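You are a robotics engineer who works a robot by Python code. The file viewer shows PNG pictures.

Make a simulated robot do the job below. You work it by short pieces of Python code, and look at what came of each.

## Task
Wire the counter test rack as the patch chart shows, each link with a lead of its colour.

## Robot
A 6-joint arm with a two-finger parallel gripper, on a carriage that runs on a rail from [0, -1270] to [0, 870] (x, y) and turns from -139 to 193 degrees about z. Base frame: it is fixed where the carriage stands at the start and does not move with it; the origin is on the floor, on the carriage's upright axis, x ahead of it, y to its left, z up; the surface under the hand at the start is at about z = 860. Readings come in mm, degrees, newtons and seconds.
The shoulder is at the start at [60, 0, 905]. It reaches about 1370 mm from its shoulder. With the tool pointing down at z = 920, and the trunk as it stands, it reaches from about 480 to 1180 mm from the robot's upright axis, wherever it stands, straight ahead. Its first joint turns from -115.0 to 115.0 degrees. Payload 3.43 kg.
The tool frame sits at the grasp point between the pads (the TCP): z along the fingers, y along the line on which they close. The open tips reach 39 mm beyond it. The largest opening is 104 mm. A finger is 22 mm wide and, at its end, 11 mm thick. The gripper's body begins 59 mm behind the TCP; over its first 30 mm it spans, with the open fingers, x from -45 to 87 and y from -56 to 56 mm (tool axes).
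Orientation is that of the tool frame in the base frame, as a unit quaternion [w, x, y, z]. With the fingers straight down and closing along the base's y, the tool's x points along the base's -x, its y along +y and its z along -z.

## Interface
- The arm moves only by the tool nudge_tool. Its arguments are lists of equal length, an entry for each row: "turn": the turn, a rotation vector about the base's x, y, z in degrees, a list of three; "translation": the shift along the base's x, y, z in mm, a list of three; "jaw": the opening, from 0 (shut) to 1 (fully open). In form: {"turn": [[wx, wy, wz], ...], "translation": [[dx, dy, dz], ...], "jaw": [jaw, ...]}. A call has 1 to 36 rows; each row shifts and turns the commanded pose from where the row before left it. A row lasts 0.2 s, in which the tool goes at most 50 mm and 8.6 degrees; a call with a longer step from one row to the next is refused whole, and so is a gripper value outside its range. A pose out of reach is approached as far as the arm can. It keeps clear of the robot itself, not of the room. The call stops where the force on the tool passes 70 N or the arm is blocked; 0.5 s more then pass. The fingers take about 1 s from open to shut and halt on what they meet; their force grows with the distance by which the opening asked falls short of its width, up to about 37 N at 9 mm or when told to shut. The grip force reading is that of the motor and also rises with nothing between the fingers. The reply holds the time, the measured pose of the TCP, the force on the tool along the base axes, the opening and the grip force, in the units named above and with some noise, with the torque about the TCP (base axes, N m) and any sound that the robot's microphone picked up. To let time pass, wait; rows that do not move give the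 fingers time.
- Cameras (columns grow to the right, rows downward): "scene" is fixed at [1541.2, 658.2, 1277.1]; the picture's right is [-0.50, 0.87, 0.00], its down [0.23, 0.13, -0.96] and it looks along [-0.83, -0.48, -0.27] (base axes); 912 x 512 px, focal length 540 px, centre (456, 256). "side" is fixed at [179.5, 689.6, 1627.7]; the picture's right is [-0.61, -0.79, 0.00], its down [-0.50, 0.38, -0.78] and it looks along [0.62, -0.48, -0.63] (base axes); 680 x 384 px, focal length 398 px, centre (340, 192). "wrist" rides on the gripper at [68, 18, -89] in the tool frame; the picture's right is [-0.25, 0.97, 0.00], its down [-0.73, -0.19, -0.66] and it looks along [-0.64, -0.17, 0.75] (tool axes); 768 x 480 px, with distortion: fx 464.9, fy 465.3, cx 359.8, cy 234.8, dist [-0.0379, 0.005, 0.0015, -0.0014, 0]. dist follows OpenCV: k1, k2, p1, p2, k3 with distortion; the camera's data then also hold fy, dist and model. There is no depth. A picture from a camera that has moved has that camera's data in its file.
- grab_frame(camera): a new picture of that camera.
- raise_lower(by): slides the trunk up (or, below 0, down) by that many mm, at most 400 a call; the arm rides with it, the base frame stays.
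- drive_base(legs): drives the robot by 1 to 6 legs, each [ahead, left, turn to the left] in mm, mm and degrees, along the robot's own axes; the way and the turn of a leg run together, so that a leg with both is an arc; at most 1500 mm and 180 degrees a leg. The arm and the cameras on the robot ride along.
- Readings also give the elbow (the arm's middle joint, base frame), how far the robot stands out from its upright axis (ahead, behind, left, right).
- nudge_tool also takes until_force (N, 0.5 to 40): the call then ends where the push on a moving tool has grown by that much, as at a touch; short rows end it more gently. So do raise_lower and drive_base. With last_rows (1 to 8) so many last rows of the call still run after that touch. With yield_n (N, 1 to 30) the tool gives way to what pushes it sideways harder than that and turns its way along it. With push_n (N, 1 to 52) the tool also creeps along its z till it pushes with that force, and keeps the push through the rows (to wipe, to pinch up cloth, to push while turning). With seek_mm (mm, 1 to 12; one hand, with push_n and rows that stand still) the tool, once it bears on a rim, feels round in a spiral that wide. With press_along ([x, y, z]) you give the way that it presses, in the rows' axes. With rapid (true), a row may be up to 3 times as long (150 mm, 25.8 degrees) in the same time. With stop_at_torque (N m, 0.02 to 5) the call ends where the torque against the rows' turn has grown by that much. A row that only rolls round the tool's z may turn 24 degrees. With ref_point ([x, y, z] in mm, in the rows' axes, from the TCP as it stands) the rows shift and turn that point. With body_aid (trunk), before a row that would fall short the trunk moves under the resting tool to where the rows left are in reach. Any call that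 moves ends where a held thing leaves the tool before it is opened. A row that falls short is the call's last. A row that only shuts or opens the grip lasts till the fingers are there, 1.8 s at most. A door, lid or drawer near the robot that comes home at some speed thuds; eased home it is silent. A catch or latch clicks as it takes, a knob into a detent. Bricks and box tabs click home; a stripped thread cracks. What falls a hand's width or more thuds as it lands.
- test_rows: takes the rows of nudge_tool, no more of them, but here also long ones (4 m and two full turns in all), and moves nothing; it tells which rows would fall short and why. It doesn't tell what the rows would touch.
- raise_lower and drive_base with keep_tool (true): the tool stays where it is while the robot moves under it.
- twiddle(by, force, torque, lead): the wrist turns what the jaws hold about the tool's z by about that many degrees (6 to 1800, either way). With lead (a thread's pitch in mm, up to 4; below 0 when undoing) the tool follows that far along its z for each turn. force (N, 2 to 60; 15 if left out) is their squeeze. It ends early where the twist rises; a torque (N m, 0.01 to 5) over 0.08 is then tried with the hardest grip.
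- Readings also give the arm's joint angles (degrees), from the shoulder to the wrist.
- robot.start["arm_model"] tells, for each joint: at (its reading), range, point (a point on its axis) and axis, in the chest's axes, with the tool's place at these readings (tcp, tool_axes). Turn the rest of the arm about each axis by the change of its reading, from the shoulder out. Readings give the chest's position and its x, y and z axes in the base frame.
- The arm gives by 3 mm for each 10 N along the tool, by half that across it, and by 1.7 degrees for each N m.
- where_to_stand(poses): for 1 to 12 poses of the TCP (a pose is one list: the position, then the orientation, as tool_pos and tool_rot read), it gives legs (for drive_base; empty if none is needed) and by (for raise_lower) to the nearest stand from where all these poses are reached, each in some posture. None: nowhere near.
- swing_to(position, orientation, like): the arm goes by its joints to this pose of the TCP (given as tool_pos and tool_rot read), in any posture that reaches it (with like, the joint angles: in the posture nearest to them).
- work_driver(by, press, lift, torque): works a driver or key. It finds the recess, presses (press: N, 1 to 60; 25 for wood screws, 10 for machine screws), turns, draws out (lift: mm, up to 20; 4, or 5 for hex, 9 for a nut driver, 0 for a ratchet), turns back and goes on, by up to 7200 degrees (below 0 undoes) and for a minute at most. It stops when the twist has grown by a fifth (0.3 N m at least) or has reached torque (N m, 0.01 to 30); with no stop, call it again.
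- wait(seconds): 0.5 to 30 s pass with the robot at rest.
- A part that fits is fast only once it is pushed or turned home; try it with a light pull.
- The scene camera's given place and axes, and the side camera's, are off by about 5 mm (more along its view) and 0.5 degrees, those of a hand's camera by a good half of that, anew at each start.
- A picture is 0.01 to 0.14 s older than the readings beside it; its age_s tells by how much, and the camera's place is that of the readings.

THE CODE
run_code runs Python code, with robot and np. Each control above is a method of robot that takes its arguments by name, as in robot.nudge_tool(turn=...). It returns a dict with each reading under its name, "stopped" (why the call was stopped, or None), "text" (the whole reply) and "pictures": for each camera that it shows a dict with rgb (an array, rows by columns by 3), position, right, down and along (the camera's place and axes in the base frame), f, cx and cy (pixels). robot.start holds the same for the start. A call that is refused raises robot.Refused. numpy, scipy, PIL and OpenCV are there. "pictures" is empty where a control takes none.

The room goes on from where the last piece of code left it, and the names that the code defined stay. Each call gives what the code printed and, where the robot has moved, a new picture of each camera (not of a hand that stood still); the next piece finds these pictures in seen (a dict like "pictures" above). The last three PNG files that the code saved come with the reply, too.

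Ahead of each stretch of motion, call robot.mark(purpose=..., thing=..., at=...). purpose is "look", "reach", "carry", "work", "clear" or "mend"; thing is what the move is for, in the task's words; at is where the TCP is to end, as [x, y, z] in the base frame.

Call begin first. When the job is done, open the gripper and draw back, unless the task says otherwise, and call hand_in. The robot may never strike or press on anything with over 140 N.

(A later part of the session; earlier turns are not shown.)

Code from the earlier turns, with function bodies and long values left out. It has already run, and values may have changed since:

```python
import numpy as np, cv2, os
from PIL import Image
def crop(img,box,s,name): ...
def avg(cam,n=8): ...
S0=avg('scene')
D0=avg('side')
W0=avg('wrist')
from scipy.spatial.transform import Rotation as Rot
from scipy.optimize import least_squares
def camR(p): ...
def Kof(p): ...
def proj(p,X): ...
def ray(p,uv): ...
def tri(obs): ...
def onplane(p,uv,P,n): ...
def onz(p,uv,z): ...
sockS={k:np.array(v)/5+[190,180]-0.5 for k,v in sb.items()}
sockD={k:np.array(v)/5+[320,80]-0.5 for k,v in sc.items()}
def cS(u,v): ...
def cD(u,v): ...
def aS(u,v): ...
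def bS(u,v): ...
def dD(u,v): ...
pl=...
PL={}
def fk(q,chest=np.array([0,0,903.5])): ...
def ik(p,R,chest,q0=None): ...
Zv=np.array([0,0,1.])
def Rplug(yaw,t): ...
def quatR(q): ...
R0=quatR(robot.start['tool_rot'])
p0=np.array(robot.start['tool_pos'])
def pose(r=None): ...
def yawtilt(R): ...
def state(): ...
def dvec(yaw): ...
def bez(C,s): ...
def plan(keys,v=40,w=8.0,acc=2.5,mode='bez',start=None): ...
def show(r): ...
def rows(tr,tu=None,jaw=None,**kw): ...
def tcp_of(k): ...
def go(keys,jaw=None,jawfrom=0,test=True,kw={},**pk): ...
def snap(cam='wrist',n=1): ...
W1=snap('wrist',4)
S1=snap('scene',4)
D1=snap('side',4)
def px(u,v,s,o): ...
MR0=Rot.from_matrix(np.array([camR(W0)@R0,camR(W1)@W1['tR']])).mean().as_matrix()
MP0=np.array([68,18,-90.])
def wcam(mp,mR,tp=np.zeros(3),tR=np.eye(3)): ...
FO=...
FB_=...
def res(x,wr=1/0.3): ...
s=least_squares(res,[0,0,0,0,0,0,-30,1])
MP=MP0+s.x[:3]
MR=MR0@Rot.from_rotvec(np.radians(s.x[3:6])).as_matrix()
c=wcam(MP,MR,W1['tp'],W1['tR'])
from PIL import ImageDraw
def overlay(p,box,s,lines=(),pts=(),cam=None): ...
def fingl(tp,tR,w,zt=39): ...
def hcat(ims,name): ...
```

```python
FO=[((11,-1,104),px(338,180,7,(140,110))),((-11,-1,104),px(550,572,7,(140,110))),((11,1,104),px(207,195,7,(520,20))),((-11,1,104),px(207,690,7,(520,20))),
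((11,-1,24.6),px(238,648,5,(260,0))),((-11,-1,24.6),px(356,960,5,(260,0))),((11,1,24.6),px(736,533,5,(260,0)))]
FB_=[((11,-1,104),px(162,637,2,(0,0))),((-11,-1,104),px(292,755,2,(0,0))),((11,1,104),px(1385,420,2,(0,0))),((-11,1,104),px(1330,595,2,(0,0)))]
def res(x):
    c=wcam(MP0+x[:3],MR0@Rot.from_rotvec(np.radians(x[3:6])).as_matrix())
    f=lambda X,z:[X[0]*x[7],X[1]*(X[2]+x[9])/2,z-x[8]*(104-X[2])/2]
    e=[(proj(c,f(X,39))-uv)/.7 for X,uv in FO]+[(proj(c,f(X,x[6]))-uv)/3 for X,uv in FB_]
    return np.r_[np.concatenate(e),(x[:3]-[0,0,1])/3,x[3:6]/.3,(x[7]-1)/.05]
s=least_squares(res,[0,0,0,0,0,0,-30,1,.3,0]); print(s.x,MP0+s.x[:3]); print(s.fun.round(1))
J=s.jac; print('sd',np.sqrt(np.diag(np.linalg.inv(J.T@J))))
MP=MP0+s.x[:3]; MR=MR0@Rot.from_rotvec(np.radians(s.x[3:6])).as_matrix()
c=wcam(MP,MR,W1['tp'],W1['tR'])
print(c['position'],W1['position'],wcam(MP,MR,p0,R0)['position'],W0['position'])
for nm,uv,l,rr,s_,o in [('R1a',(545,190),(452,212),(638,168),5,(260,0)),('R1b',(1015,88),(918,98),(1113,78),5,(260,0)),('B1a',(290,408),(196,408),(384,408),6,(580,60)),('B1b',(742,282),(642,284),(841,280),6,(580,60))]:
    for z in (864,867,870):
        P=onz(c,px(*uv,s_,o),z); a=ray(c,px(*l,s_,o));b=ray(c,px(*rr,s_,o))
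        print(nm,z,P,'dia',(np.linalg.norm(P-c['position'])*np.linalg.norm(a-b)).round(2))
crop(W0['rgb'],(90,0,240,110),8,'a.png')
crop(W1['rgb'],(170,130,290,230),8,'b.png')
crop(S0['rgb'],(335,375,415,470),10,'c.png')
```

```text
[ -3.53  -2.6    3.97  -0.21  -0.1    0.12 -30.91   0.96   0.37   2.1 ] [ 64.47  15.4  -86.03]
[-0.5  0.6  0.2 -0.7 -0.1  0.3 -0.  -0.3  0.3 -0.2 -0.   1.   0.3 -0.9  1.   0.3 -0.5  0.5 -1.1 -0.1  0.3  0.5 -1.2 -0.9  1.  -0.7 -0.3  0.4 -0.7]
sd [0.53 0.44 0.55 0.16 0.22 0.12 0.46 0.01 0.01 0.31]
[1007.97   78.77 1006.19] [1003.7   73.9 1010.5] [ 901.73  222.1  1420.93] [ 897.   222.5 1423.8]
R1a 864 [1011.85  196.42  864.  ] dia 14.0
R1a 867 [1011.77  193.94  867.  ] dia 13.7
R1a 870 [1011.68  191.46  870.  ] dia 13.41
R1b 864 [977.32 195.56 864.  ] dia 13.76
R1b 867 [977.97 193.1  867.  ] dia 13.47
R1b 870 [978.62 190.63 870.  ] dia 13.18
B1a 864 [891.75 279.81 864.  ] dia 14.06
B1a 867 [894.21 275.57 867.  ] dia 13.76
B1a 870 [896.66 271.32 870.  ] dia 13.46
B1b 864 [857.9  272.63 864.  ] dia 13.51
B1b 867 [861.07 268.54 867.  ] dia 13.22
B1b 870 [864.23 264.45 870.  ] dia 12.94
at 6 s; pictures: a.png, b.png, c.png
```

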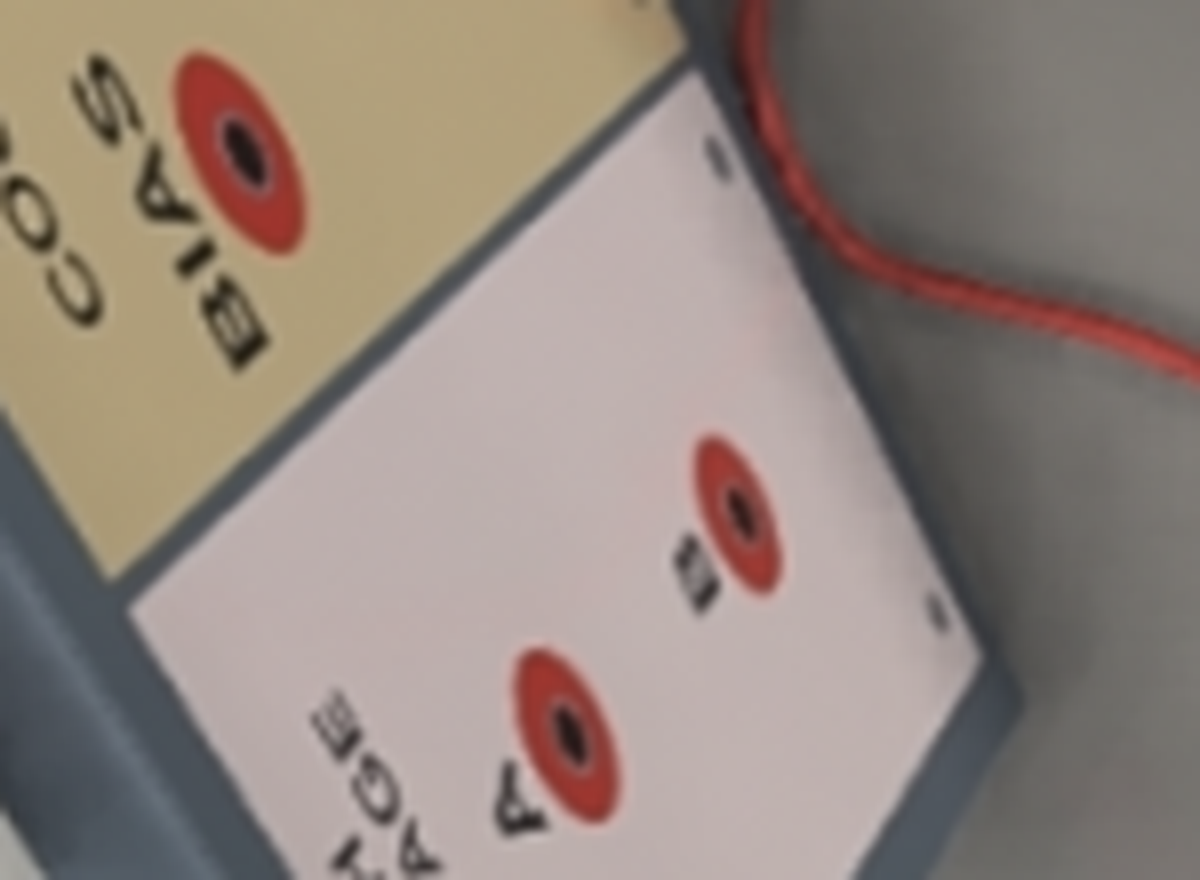

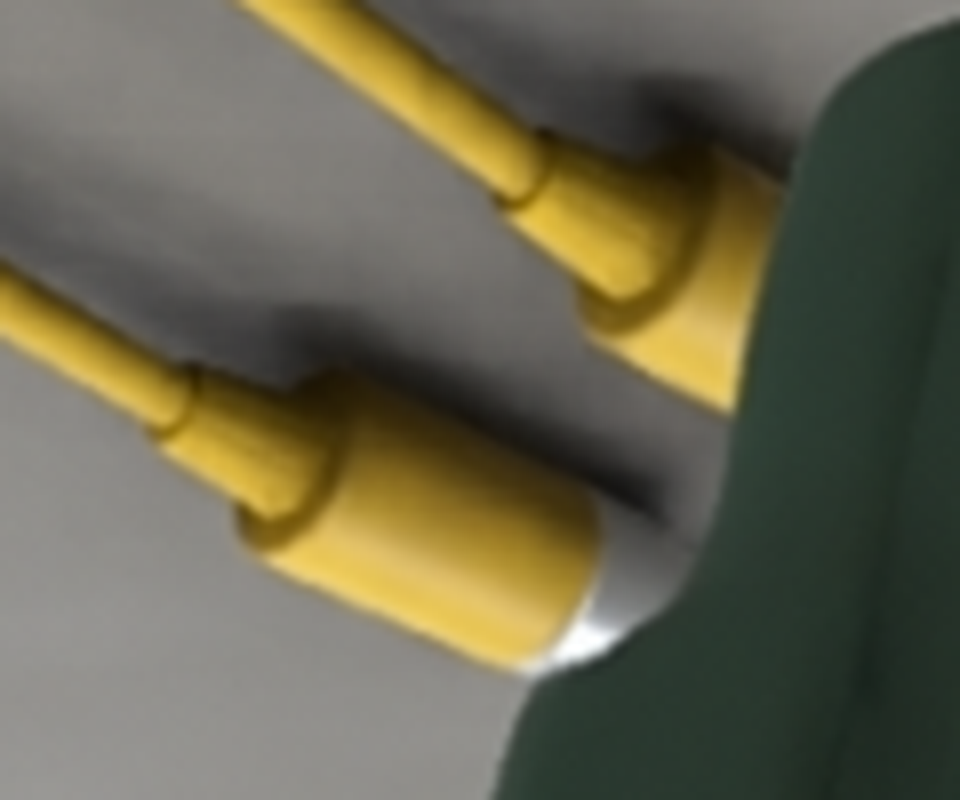

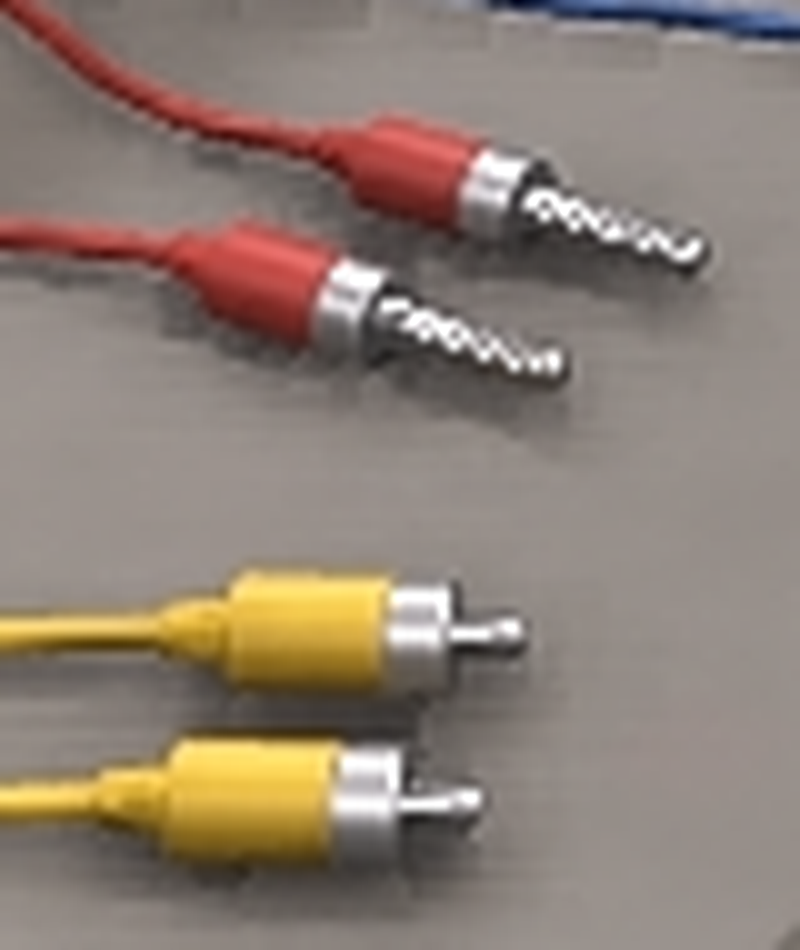

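```python
GRID={'HVA':(0,0,1),'HVB':(0,0,0),'FB':(1,1,1),'FO':(1,-1,0),'SB':(2,1,1),'SO':(2,-1,0),'AIA':(3,1,1),'AOA':(3,-1,1),'AIB':(3,1,0),'AOB':(3,-1,0),'NIA':(4,1,1),'NOA':(4,-1,1),'NIB':(4,1,0),'NOB':(4,-1,0),'CIA':(5,1,1),'CIB':(5,1,0),'CG':(5,-1,0),'TS':(6,0,1),'TG':(6,0,0)}
def sockpos(k,g):
    m,sd,up=GRID[k]; u=-m*g[4]+sd*g[5]
    return np.array([g[0]+u*np.cos(np.radians(g[3])),g[1]+u*np.sin(np.radians(g[3])),g[2]+up*g[6]])
def adj(p,x):
    q={k:v for k,v in p.items() if k!='rgb'}; M=camR(p)@Rot.from_rotvec(np.radians(x[3:6])).as_matrix()
    q.update(position=p['position']+x[:3],right=M[0],down=M[1],along=M[2]); return q
names=list(pl)
w0s={'FB':px(243,155,8,(90,0)),'HVA':px(569,736,8,(90,0)),'HVB':px(740,514,8,(90,0))}
w0p=[('Y1a',0,px(451,451,10,(400,0))),('Y1a',1,px(591,332,10,(400,0))),('Y1a',2,px(722,228,10,(400,0))),('Y1b',0,px(275,226,10,(400,0))),('Y1b',1,px(419,104,10,(400,0)))]
w1p=[('R1a',0,px(545,190,5,(260,0))),('R1b',0,px(1015,88,5,(260,0))),('R1a',2,px(647,680,5,(260,0))),('R1b',2,px(1017,610,5,(260,0))),('B1a',0,px(290,408,6,(580,60))),('B1b',0,px(742,282,6,(580,60))),('Y1a',0,px(295,462,8,(170,130))),('Y1b',0,px(648,240,8,(170,130)))]
fs0=[((-11,-1,0),px(138,599,7,(310,0))),((11,-1,0),px(236,599,7,(310,0))),((-11,1,0),px(630,586,7,(310,0)))]
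fs1=[((-11,-1,0),px(1225-840,520,7,(290,290))),((-11,1,0),px(1303-840,461,7,(290,290))),((-11,1,11),px(1330-840,445,7,(290,290))),((11,-1,11),px(1120-840,546,7,(290,290)))]
fd0=[((0,-1,5.5),px(553,466,9,(255,0))),((0,1,5.5),px(172,568,9,(255,0)))]
fd1=[((0,-1,5.5),px(900-720,530,9,(280,110))),((0,1,5.5),px(970-720,578,9,(280,110)))]
def unpack(x):
    return dict(cs=adj(S0,x[0:6]),cd=adj(D0,x[6:12]),m=x[12:22],g=x[22:29],z=x[29],Lb=x[30],Lt=x[31],Lr=x[32],e0=x[33:39],e1=x[39:45],P=x[45:].reshape(-1,3))
def resBA(x):
    u=unpack(x); m=u['m']; mp=MP0+m[:3]; mR=MR0@Rot.from_rotvec(np.radians(m[3:6])).as_matrix()
    E=lambda tp,tR,e:(tp+e[:3],Rot.from_rotvec(np.radians(e[3:])).as_matrix()@tR)
    T0=E(p0,R0,u['e0']);T1=E(W1['tp'],W1['tR'],u['e1']); c0=wcam(mp,mR,*T0); c1=wcam(mp,mR,*T1)
    def pp(k,w):
        a=u['P'][names.index(k)]; L={0:0,1:u['Lb'],.5:u['Lb']/2,2:u['Lr'] if k[0]=='R' else u['Lt']}[w]
        return np.array([a[0],a[1],u['z']])+L*dvec(a[2])
    e=[res(m)]
    SP=np.array([sockpos(k,u['g']) for k in GRID])
    e+=[((proj(u['cs'],SP)-np.array([sockS[k] for k in GRID]))/.3).ravel(),((proj(u['cd'],SP)-np.array([sockD[k] for k in GRID]))/.3).ravel()]
    B=np.array([pp(k,.5) for k in names]);Tp=np.array([pp(k,2) for k in names])
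    for i,(cam,X) in enumerate([(u['cs'],B),(u['cs'],Tp),(u['cd'],B),(u['cd'],Tp)]): e.append(((proj(cam,X)-np.array([pl[k][i] for k in names]))/.6).ravel())
    e+=[(proj(c0,sockpos(k,u['g']))-v)/.4 for k,v in w0s.items()]+[(proj(c0,pp(k,w))-v)/.6 for k,w,v in w0p]+[(proj(c1,pp(k,w))-v)/1. for k,w,v in w1p]
    for cam,T,w,F,sg in[(u['cs'],T0,104,fs0,.7),(u['cs'],T1,24.6,fs1,.7),(u['cd'],T0,104,fd0,1),(u['cd'],T1,24.6,fd1,1)]:
        e+=[(proj(cam,T[0]+T[1]@[X[0],X[1]*((w+m[9])/2+X[2]),39-m[8]*(104-w)/2])-v)/sg for X,v in F]
    e+=[x[0:3]/6,x[3:6]/.5,x[6:9]/6,x[9:12]/.5,u['e0']/[1,1,1,.15,.15,.15],u['e1']/[1,1,1,.15,.15,.15]]
    return np.concatenate(e)
P_=[np.r_[(PL[k][0]-10*(PL[k][1]-PL[k][0])/np.linalg.norm(PL[k][1]-PL[k][0]))[:2],np.degrees(np.arctan2(*(PL[k][1]-PL[k][0])[[1,0]]))] for k in names]
x0=np.r_[np.zeros(12),s.x,1042,-14,926,0,92,22,70,867,21,40,60,np.zeros(12),np.ravel(P_)]
sb_=least_squares(resBA,x0,loss='soft_l1'); U=unpack(sb_.x); sd=np.sqrt(np.diag(np.linalg.inv(sb_.jac.T@sb_.jac)))
print('rms',np.sqrt(np.mean(sb_.fun**2)),np.abs(sb_.fun).max())
print('cams',sb_.x[:12]);print('mount',MP0+U['m'][:3],U['m'][3:],sd[12:22]);print('grid',U['g'],sd[22:29]);print('z',U['z'],sd[29],U['Lb'],U['Lt'],U['Lr']);print(U['e0'],U['e1'])
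for k,a in zip(names,U['P']):print(k,a)
print(sb_.fun[-100:].round(1))
```

```text
rms 0.5889797323859743 3.6711815716435177
cams [-7.37 -1.85 -4.13  0.03  0.13  0.11 -6.13  1.28  2.19 -0.25  0.25  0.33]
mount [ 64.92  15.71 -85.8 ] [ -0.31   0.1    0.06 -30.71   0.96   0.36   2.15] [0.42 0.38 0.49 0.13 0.15 0.12 0.48 0.01 0.01 0.3 ]
grid [1036.41  -14.89  923.69    0.01   92.4    22.12   70.28] [1.09 1.13 1.32 0.18 0.34 0.19 0.34]
z 865.8470836143376 1.2255380016953876 19.347272895497653 38.31669615657039 58.651825057610374
[ 0.19 -0.09 -0.19 -0.03 -0.   -0.03] [ 0.06  0.1   0.23  0.06 -0.05  0.04]
Y1a [1109.46  268.13  117.34]
Y1b [1079.11  252.3   117.48]
R1a [1012.05  195.19   91.31]
R1b [977.93 194.37  91.77]
B1a [893.25 278.19 105.4 ]
B1b [859.79 270.91 102.87]
Y2a [860.67 165.61  75.65]
Y2b [831.1  178.44  79.34]
G1a [752.44 269.7  106.96]
G1b [719.7  260.7  105.38]
B2a [690.26 177.19  89.99]
B2b [656.1  177.51  90.84]
R2a [614.55 193.83  93.28]
R2b [579.66 192.13  92.28]
B3a [513.25 215.94  75.61]
B3b [478.63 224.23  73.93]
Y3a [430.47 258.77  71.37]
Y3b [398.29 270.26  71.16]
[-0.1  0.6 -0.3  0.4  0.2  0.2  1.3 -0.   0.7  0.2  0.6 -0.7  0.8 -0.4  0.2  0.3  0.5  0.3  0.1  0.6  0.5 -0.1 -0.1 -0.4  0.2 -0.1  0.3  0.4 -0.  -0.2 -0.6
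  1.1  0.5 -0.3 -0.  -0.3 -1.1  0.2 -0.3 -0.6 -0.2 -0.5  0.9  1.3  0.3  1.3 -0.2 -0.1  0.  -0.2 -0.1  0.1 -0.2  0.2  3.7 -0.3 -0.   0.4 -0.9  0.3 -0.5 -0.9
  0.3 -0.1  1.3 -1.3 -3.   2.1  0.2 -0.2  0.3 -0.1 -0.3 -0.2 -0.4 -0.1 -1.2 -0.3 -0.7  0.1  0.3  0.2 -1.   0.2  0.4 -0.5  0.5  0.7  0.2 -0.1 -0.2 -0.2 -0.
 -0.2  0.1  0.1  0.2  0.4 -0.3  0.2]
at 6 s; pictures: none, as the robot has not moved
```

```python
CS,CD=U['cs'],U['cd']; MP=MP0+U['m'][:3]; MR=MR0@Rot.from_rotvec(np.radians(U['m'][3:6])).as_matrix(); GR=U['g'].copy(); ZP=U['z']
PLG={k:a.copy() for k,a in zip(names,U['P'])}
tp,tR=W1['tp'],W1['tR']
for uv in[(396,590),(481,563),(366,510),(447,482)]:
    print('motor',tR.T@(onplane(CS,px(*uv,4,(230,150)),tp-45*tR[:,0],tR[:,0])-tp))
for uv in[(300,660),(215,680),(255,503),(163,535)]:
    print('body',tR.T@(onplane(CS,px(*uv,4,(230,150)),tp-56*tR[:,1],tR[:,1])-tp))
def wc(p): return wcam(MP,MR,p['tp'],p['tR'])
def circ(C,d,r,n=24):
    d=np.array(d,float);a=np.cross(d,Zv);a/=np.linalg.norm(a);b=np.cross(d,a);t=np.linspace(0,2*np.pi,n+1)
    return C+r*(np.outer(np.cos(t),a)+np.outer(np.sin(t),b))
DIM={'R':dict(Lb=19.5,Lc=27.5,Lt=58,rb=7,rc=6.7,rp=3.1),'o':dict(Lb=19.5,Lc=27.5,Lt=38,rb=7,rc=6.7,rp=1.8)}
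def plugl(B,d,kind,col='lime'):
    m=DIM['R' if kind=='R' else 'o']; B=np.array(B,float); d=np.array(d,float)
    return [(circ(B,d,m['rb']),col),(circ(B+m['Lb']*d,d,m['rb']),col),(circ(B+m['Lc']*d,d,m['rc']),col),(circ(B+m['Lt']*d,d,m['rp']),col),([B-10*d,B+m['Lt']*d],col)]
def plugt(k): a=PLG[k]; return plugl(np.r_[a[:2],ZP],dvec(a[2]),k[0])
overlay(W1,(320,0,520,160),7,plugt('R1a')+plugt('R1b'),cam=wc(W1)).save('a.png')
overlay(W1,(580,60,760,200),6,plugt('B1a')+plugt('B1b'),cam=wc(W1)).save('b.png')
```

```text
motor [-45.   -31.47 -70.9 ]
motor [-45.    11.19 -66.52]
motor [-45.   -31.1  -98.37]
motor [-45.     9.73 -96.32]
body [-19.43 -56.   -60.99]
body [ 19.67 -56.   -62.26]
body [ -26.11  -56.   -112.82]
body [  17.33  -56.   -112.54]
at 6 s; pictures: a.png, b.png
```

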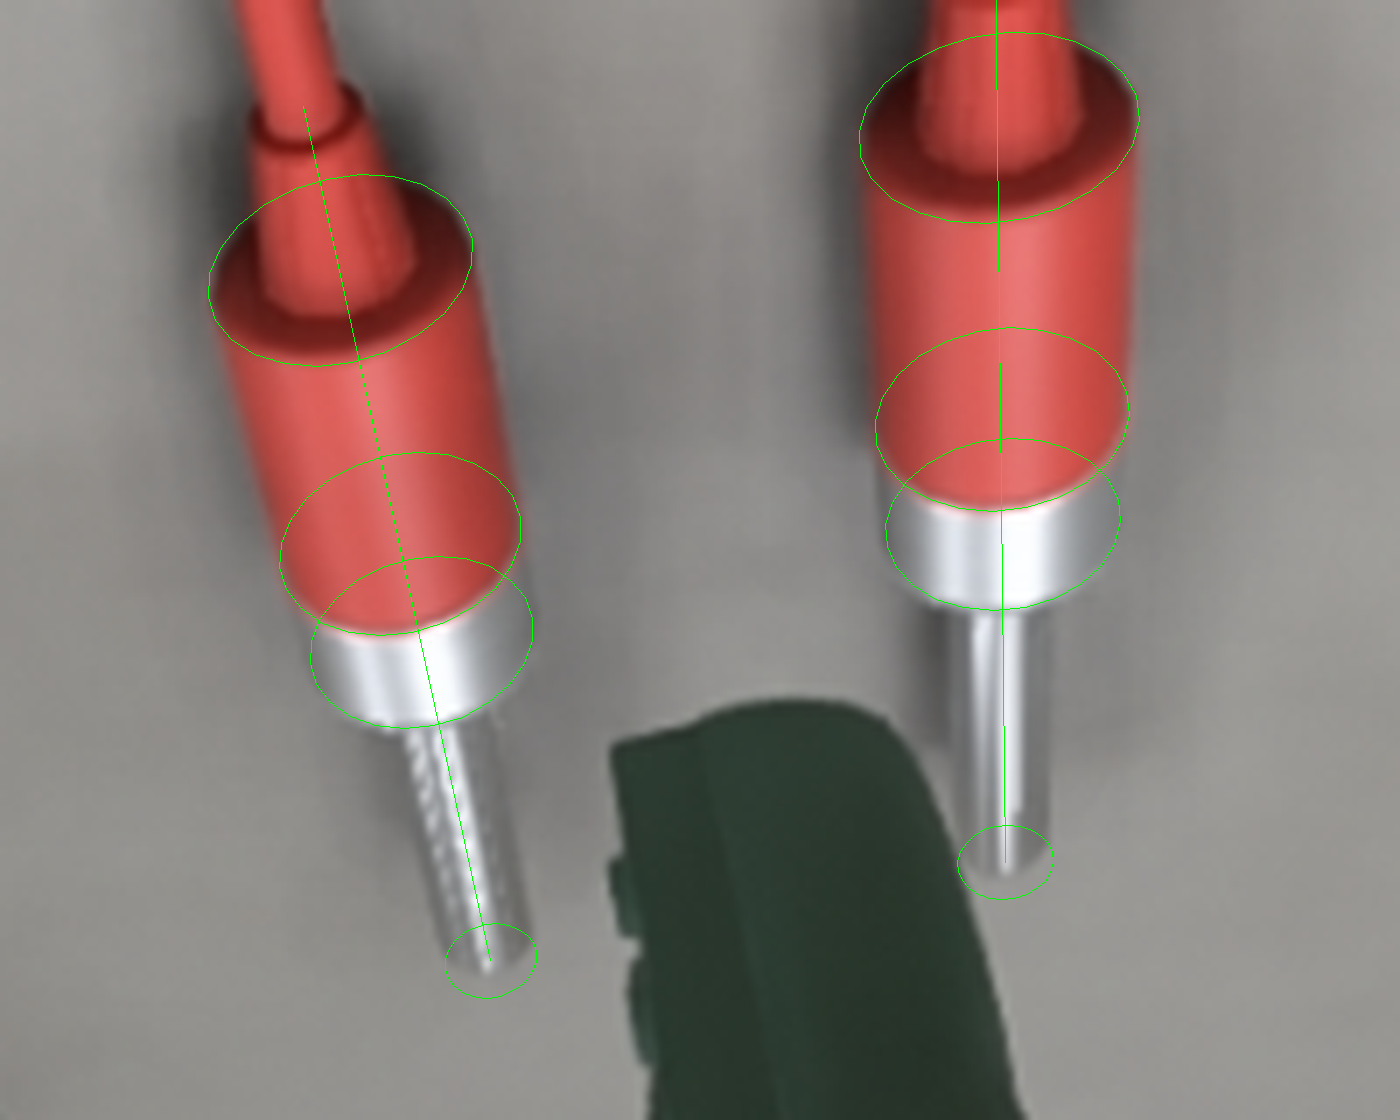

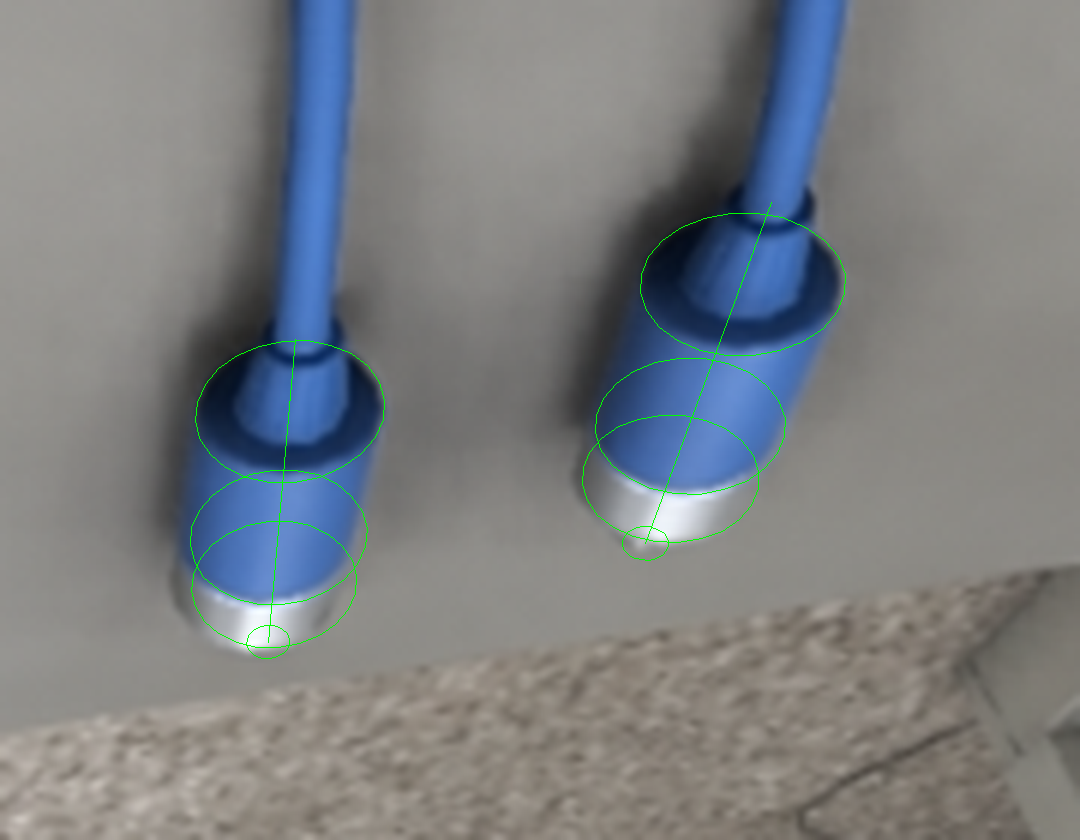

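```python
TILT=24.; GT=np.array([10.5,0,15.6])   # grasp point = centre of the plug's back face
for m in DIM.values(): m.update(Lb=20,Lc=28,rc=7)
DIM['R']['Lt']=58; DIM['o']['Lt']=38
PLG['R1a'][:2]-=0.5*dvec(91)[:2]
a=PLG['R1a']; JO=21.5/104
tgt=np.r_[a[:2],ZP,a[2],TILT]; R=Rplug(a[2],TILT)
k=tgt.copy(); k[:3]+=[0,0,16]; k[:3]-=3*dvec(a[2])
robot.mark(purpose='reach',thing='first plug of a red lead',at=tcp_of(tgt))
r=go([k],jaw=JO,v=15,acc=2)
print(k)
W2=snap('wrist',2)
overlay(W2,(260,0,520,220),5,plugt('R1a')+plugt('R1b')+fingl(W2['tp'],W2['tR'],W2['gw']+2.15,39-.364*(104-W2['gw'])/2),cam=wc(W2)).save('a.png')
```

```text
t 7.0 stopped None G [1011.67  191.55  883.48   91.42   24.  ] F [0.1, -0.1, 0.4] M [0.0, -0.01, -0.01] grip 21.7 0.0
    ["joints allow a turn about the tool's z of: [270.0, -70.0]"]
[1012.13  191.7   881.85   91.31   24.  ]
at 7 s; pictures: scene, wrist, side, a.png
```

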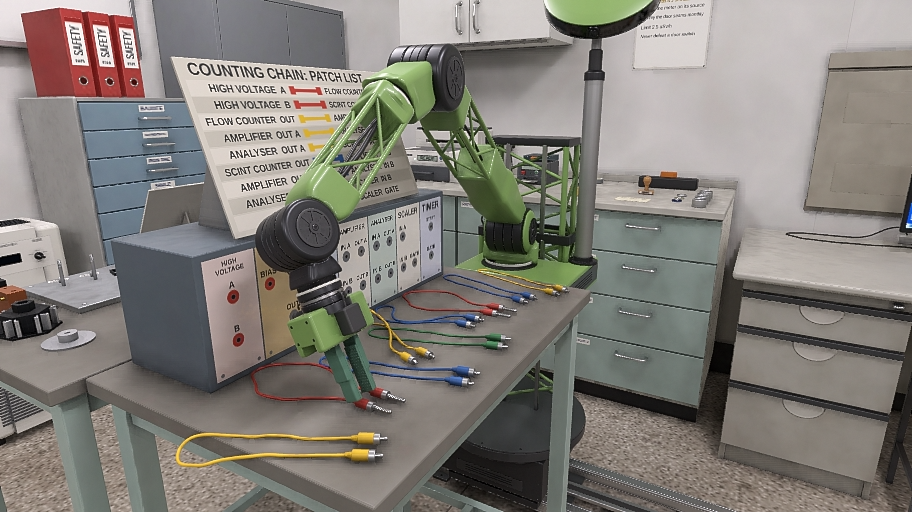

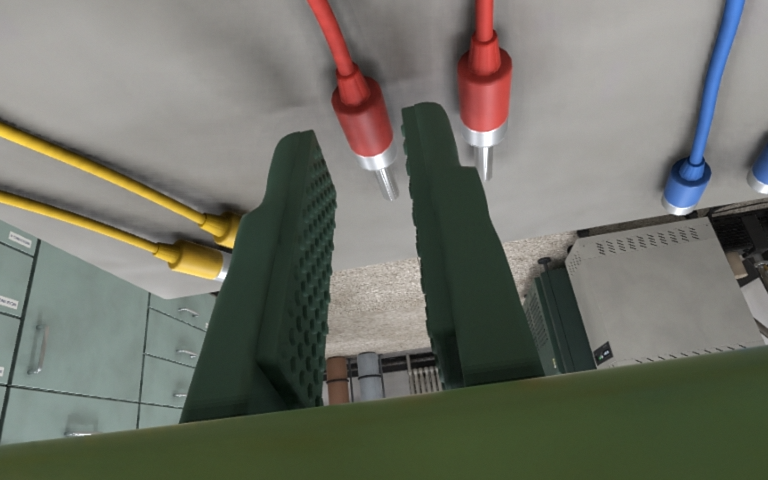

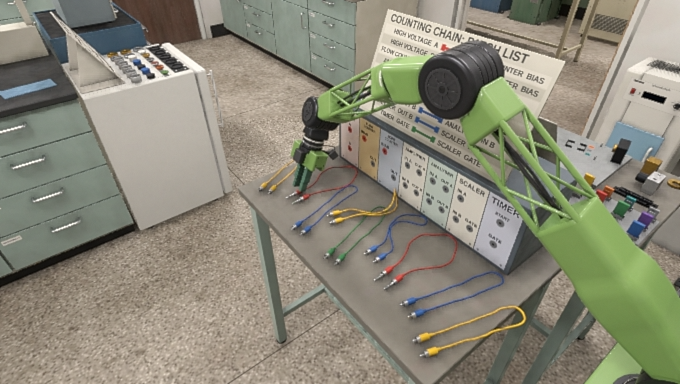

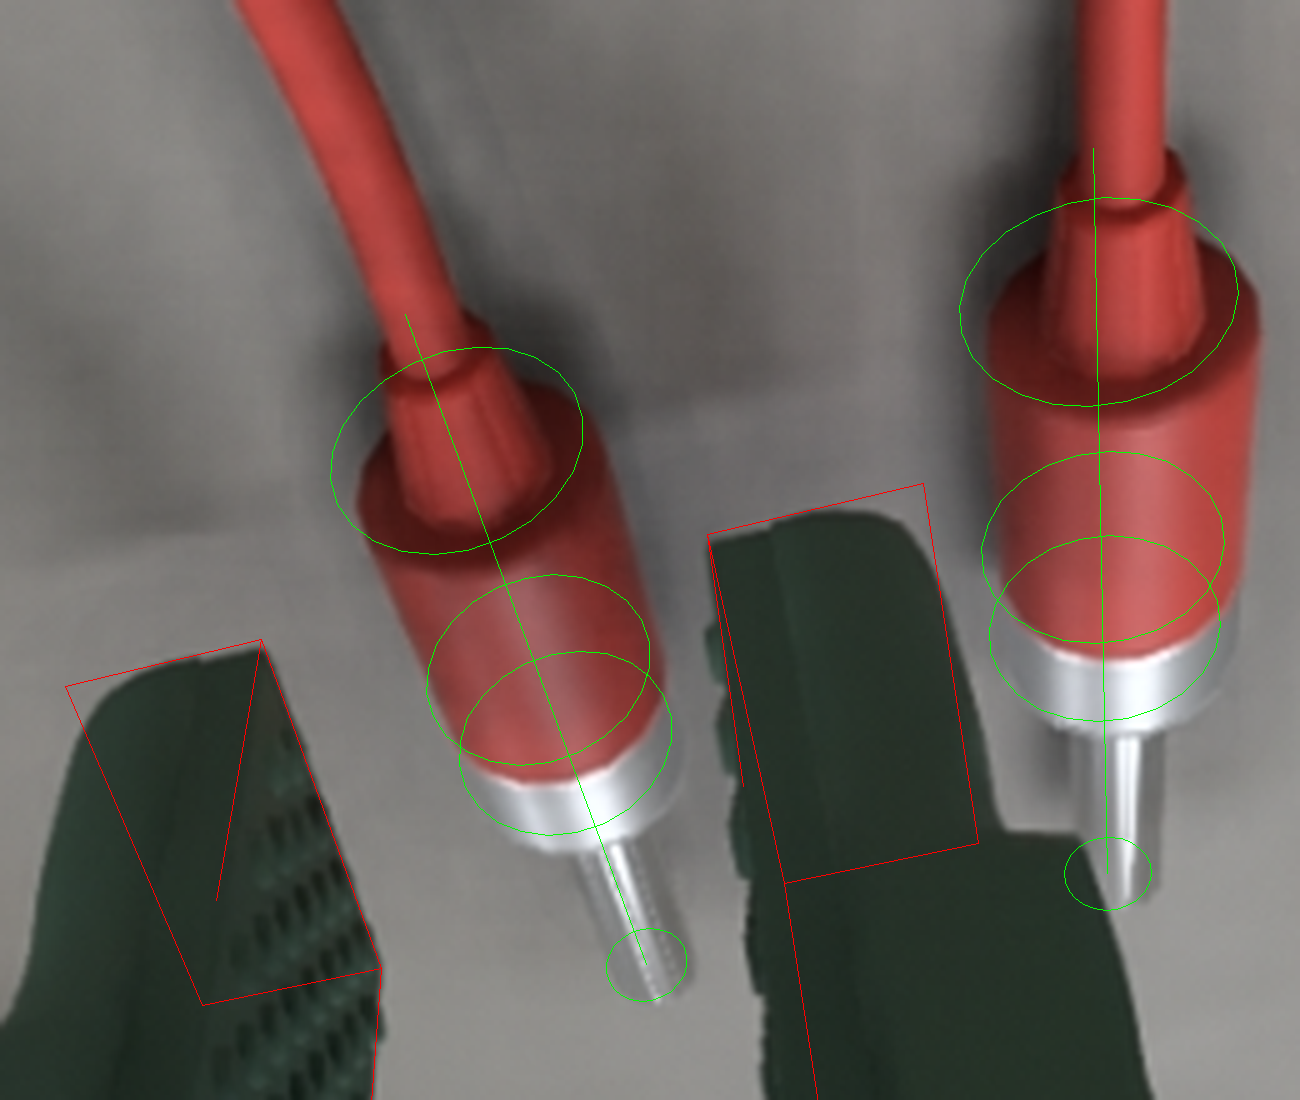

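```python
from scipy.ndimage import map_coordinates, gaussian_filter
def chroma(rgb,kind):
    a=np.asarray(rgb,float); R_,G_,B_=a[...,0],a[...,1],a[...,2]; s=a.sum(-1)/3+25
    return {'R':(R_-(G_+B_)/2),'Y':((R_+G_)/2-B_),'B':(B_-R_),'G':(G_-(R_+B_)/2)}[kind]/s
def dirv(yaw,pit): 
    y,p=np.radians([yaw,pit]); return np.array([np.cos(y)*np.cos(p),np.sin(y)*np.cos(p),np.sin(p)])
def edgepts(x,cam,rb=6.9,Lb=20):
    B=x[:3]; d=dirv(x[3],x[4]); v=cam['position']-B; vp=v-(v@d)*d; D=np.linalg.norm(vp); e1=vp/D; e2=np.cross(d,e1)
    th=np.arccos(min(rb/D,.99)); P=[];N=[];T=[]
    rad=lambda t:np.cos(t)*e1+np.sin(t)*e2
    for sg in(-1,1):
        for l in np.linspace(2,Lb-1.5,10): P.append(B+l*d+rb*rad(sg*th));N.append(rad(sg*th));T.append(0)
    for t in np.linspace(-1.1,1.1,14):
        P.append(B+Lb*d+rb*rad(t));N.append(d);T.append(0)
    if v@d<-0.25*np.linalg.norm(v):
        for t in np.linspace(-1.0,1.0,12): P.append(B+0.35*d+(rb-.25)*rad(t));N.append(-d);T.append(1)
        for t in (-2.1,-1.95,-1.8,1.8,1.95,2.1): P.append(B+0.35*d+(rb-.2)*rad(t));N.append(rad(t));T.append(0)
    else:
        for t in (-1.3,-1.15,-1,-.85,.85,1,1.15,1.3): P.append(B+(rb-.2)*rad(t));N.append(-d);T.append(0)
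    P=np.array(P);N=np.array(N);T=np.array(T)
    tang=np.cross(d,P-B-np.outer((P-B)@d,d)); tang[:20]=d
    tang/=np.linalg.norm(tang,axis=1)[:,None]
    return P,N,T,tang
def fitplug(pic,kind,x0,sig,cam=None,rng=(10,6,4,3),prior=None,verbose=True):
    cam=cam or wc(pic); ch=gaussian_filter(chroma(pic['rgb'],kind),.6); lu=gaussian_filter(np.log(np.asarray(pic['rgb'],float).sum(-1)+60),.6)
    x=np.array(x0,float); pr=np.array(x0 if prior is None else prior,float); sig=np.array(sig,float)
    for Rg in rng:
        P,N,T,tg=edgepts(x,cam); uv=proj(cam,P); t2=proj(cam,P+.2*tg)-uv; n=np.c_[t2[:,1],-t2[:,0]]; n/=np.linalg.norm(n,axis=1)[:,None]
        n*=np.sign(np.sum(n*(proj(cam,P+.2*N)-uv),1))[:,None]
        ss=np.arange(-Rg,Rg+.01,.25); Q=uv[:,None]+ss[None,:,None]*n[:,None]
        sm=lambda im,o:map_coordinates(im,[Q[...,1]+o*n[:,None,1],Q[...,0]+o*n[:,None,0]],order=1,mode='nearest')
        g=np.where(T[:,None]==0,sm(ch,-1)-sm(ch,1),sm(lu,-1)-sm(lu,1)); g=g*(1-.3*(ss/Rg)**2)
        i=g.argmax(1); gm=g.max(1); ok=(gm>.08)&(i>0)&(i<len(ss)-1)&(uv[:,1]>2)
        O=uv+ss[i][:,None]*n
        f=lambda y:np.r_[(np.sum((proj(cam,edgepts(y,cam)[0][:len(O)]if len(edgepts(y,cam)[0])==len(O) else P)-O)*n,1)/.5)[ok],(y-pr)/sig]
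        so=least_squares(f,x,loss='soft_l1',x_scale=np.minimum(sig,1)); x=so.x
    sd=np.sqrt(np.diag(np.linalg.inv(so.jac.T@so.jac)))
    if verbose: print('fit',x,'sd',sd,'n',ok.sum(),'of',len(ok),'med res',np.median(np.abs(so.fun[:-5])).round(2)*.5)
    return x,O[ok]
def showfit(pic,x,O,kind,name=None,cam=None,s=6,extra=[],half=(90,90)):
    cam=cam or wc(pic); c=proj(cam,x[:3]+15*dirv(x[3],x[4])).astype(int)
    box=(int(c[0]-half[0]),int(c[1]-half[1]),int(c[0]+half[0]),int(c[1]+half[1]))
    im=overlay(pic,box,s,plugl(x[:3],dirv(x[3],x[4]),kind)+extra,cam=cam); d=ImageDraw.Draw(im)
    for o in O: u=(o+.5-box[:2])*s; d.ellipse([u[0]-2,u[1]-2,u[0]+2,u[1]+2],fill='white')
    if name: im.save(name)
    return im
ims=[]
for W in(W1,W2):
    for k in('R1a','R1b'):
        a=PLG[k]; x,O=fitplug(W,'R',[a[0],a[1],ZP,a[2],0],[5,5,5,5,.5]); ims.append(showfit(W,x,O,'R',s=4,half=(45,90)))
        x,O=fitplug(W,'R',[a[0],a[1],ZP,a[2],0],[5,5,.01,5,.5])
hcat(ims,'a.png')
print(W2['tR'].T@(W2['position']-W2['tp']),W2['age_s'])
```

```text
fit [1012.13  197.    863.11   91.57    1.43] sd [0.06 0.63 0.69 0.32 0.48] n 52 of 52 med res 0.22
fit [1012.05  194.5   865.85   91.32    0.26] sd [0.07 0.06 0.01 0.36 0.31] n 52 of 52 med res 0.26
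fit [977.38 196.06 863.16  91.23   1.2 ] sd [0.16 0.62 0.69 0.33 0.47] n 52 of 52 med res 0.23
fit [977.94 193.63 865.85  91.41   0.19] sd [0.07 0.06 0.01 0.34 0.29] n 52 of 52 med res 0.245
fit [1011.32  196.56  865.93   91.13    0.59] sd [0.07 0.41 0.34 0.27 0.31] n 52 of 52 med res 0.235
fit [1011.34  196.67  865.85   91.17    0.63] sd [0.05 0.07 0.01 0.27 0.24] n 52 of 52 med res 0.22
fit [976.73 195.49 866.17  91.1    0.87] sd [0.1  0.41 0.34 0.25 0.3 ] n 50 of 52 med res 0.22
fit [976.65 195.85 865.85  91.12   1.12] sd [0.05 0.06 0.01 0.25 0.22] n 50 of 52 med res 0.225
[ 67.82  18.06 -89.3 ] 0.045
at 7 s; pictures: a.png
```

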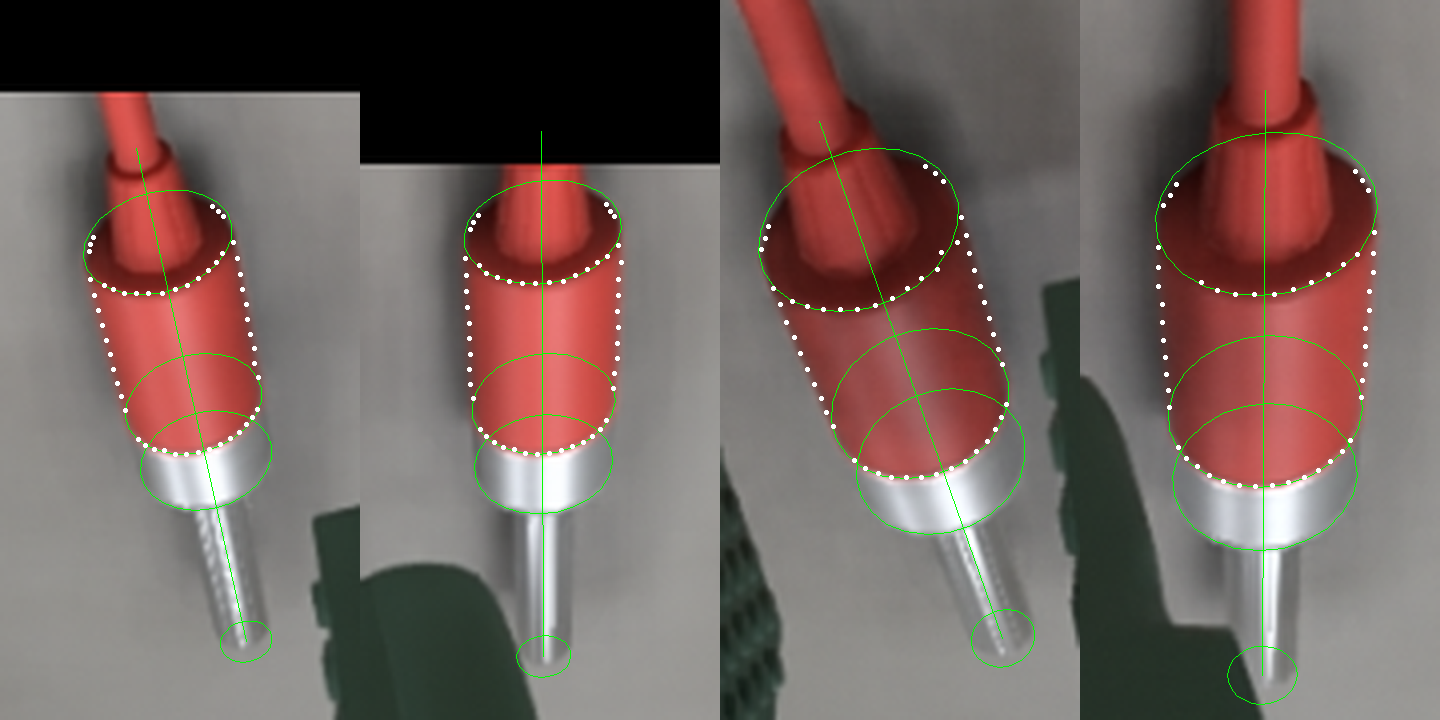

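```python
g=state(); d=np.array([1011.33,196.6,865.9])-g[:3]
tr=[[d[0]*.5,d[1]*.5,-4],[d[0]*.4,d[1]*.4,-4.5],[d[0]*.1,d[1]*.1,-3.5]]+[[0,0,-1.5]]*6
r=rows(tr,until_force=2.5)
W3=snap('wrist',1)
x,O=fitplug(W3,'R',[1011.33,196.6,865.9,91.2,0],[5,5,5,5,.5]); showfit(W3,x,O,'R','a.png')
print(W3['tR'].T@(W3['position']-W3['tp']))
```

```text
t 8.9 stopped stopped in row 7: the force on the tool changed by as much as was asked; the commanded pose now lies on the row's line, as far along as the tool got G [1011.27  194.95  868.88   91.42   24.  ] F [0.3, 0.4, 0.0] M [0.03, 0.03, -0.05] grip 21.7 0.1
    ["joints allow a turn about the tool's z of: [270.0, -70.0]", "stopped in row 7: the force on the tool changed by as much as was asked; the commanded pose now lies on the row's line, as far along as the tool got"]
fit [1011.34  195.9   867.     91.31    0.23] sd [0.08 0.4  0.28 0.28 0.28] n 51 of 52 med res 0.25
[ 69.38  17.38 -87.81]
at 9 s; pictures: scene, wrist, side, a.png
```

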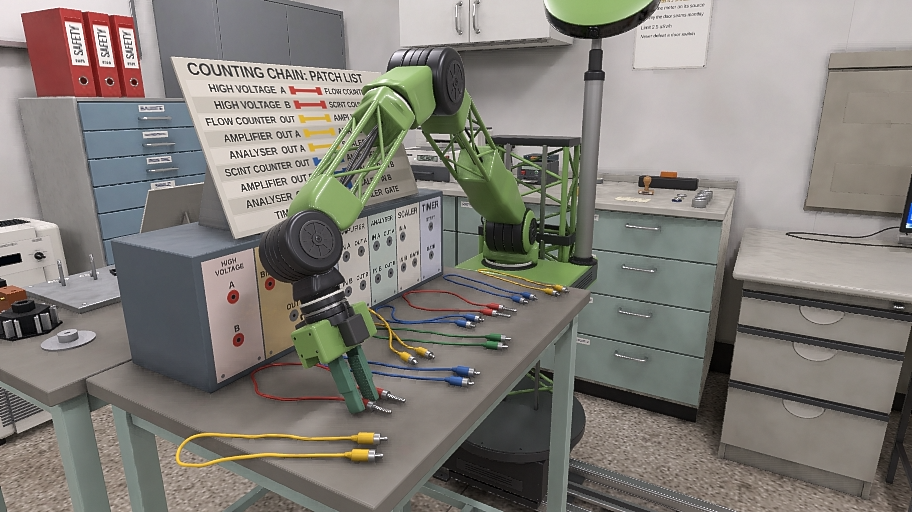

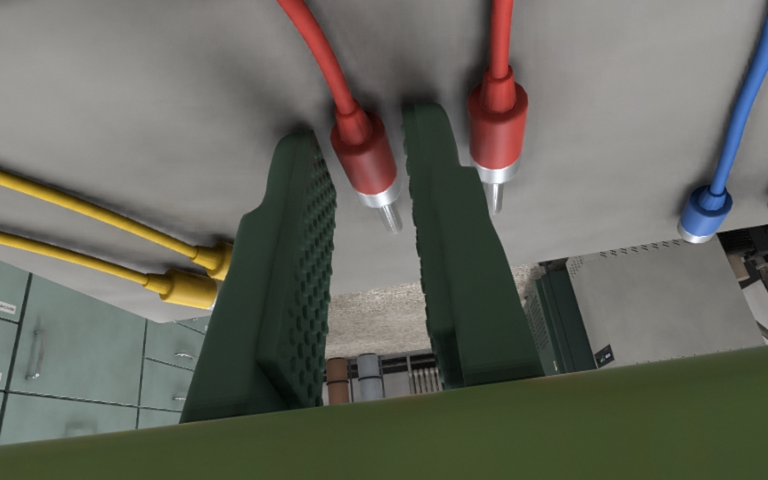

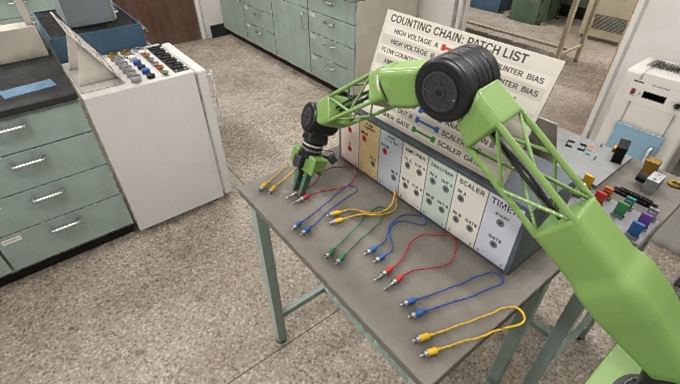

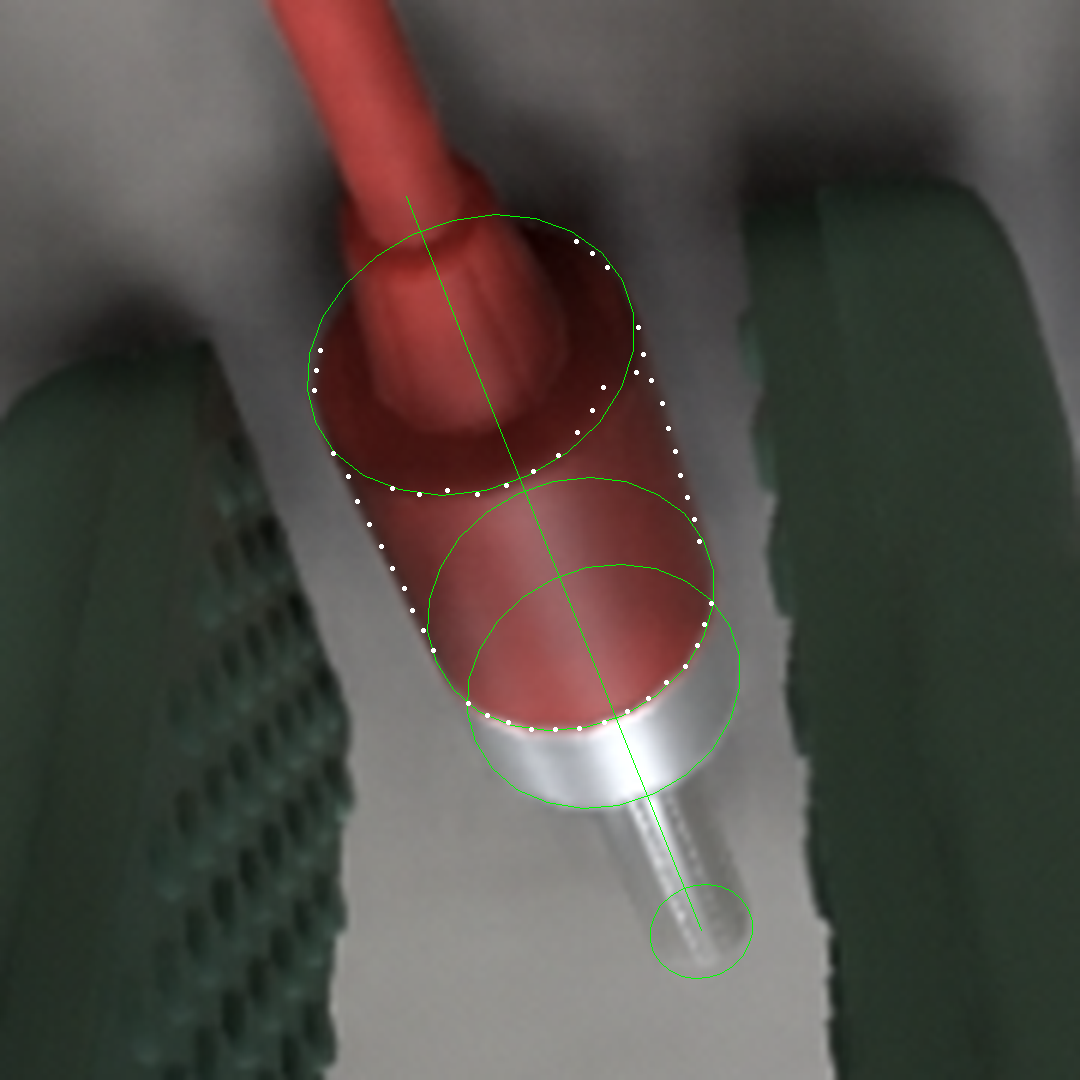

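```python
r=rows([[0,.5,-.6],[0,.3,-.8],[0,0,0],[0,0,0]],jaw=0)
W4=snap('wrist',1)
x,O=fitplug(W4,'R',[1011.33,196,867,91.2,0],[5,5,5,5,2]); showfit(W4,x,O,'R','a.png')
print(W4['tR'].T@(W4['position']-W4['tp']))
print('in tool',W4['tR'].T@(x[:3]-W4['tp']),W4['tR'].T@dirv(x[3],x[4]))
```

```text
t 10.3 stopped None G [1011.83  195.21  868.57   91.46   24.18] F [0.3, 0.8, 5.6] M [0.05, 0.0, -0.03] grip 14.1 36.1
    ['mean force: [0.14, 0.43, 4.81]', "joints allow a turn about the tool's z of: [270.0, -70.0]"]
fit [1011.76  194.5   868.2    91.17   -0.58] sd [0.09 0.49 0.35 0.34 0.34] n 40 of 52 med res 0.28
[ 68.23  18.58 -87.68]
in tool [11.3   0.09 15.65] [-0.91 -0.01  0.42]
at 10 s; pictures: scene, wrist, side, a.png
```

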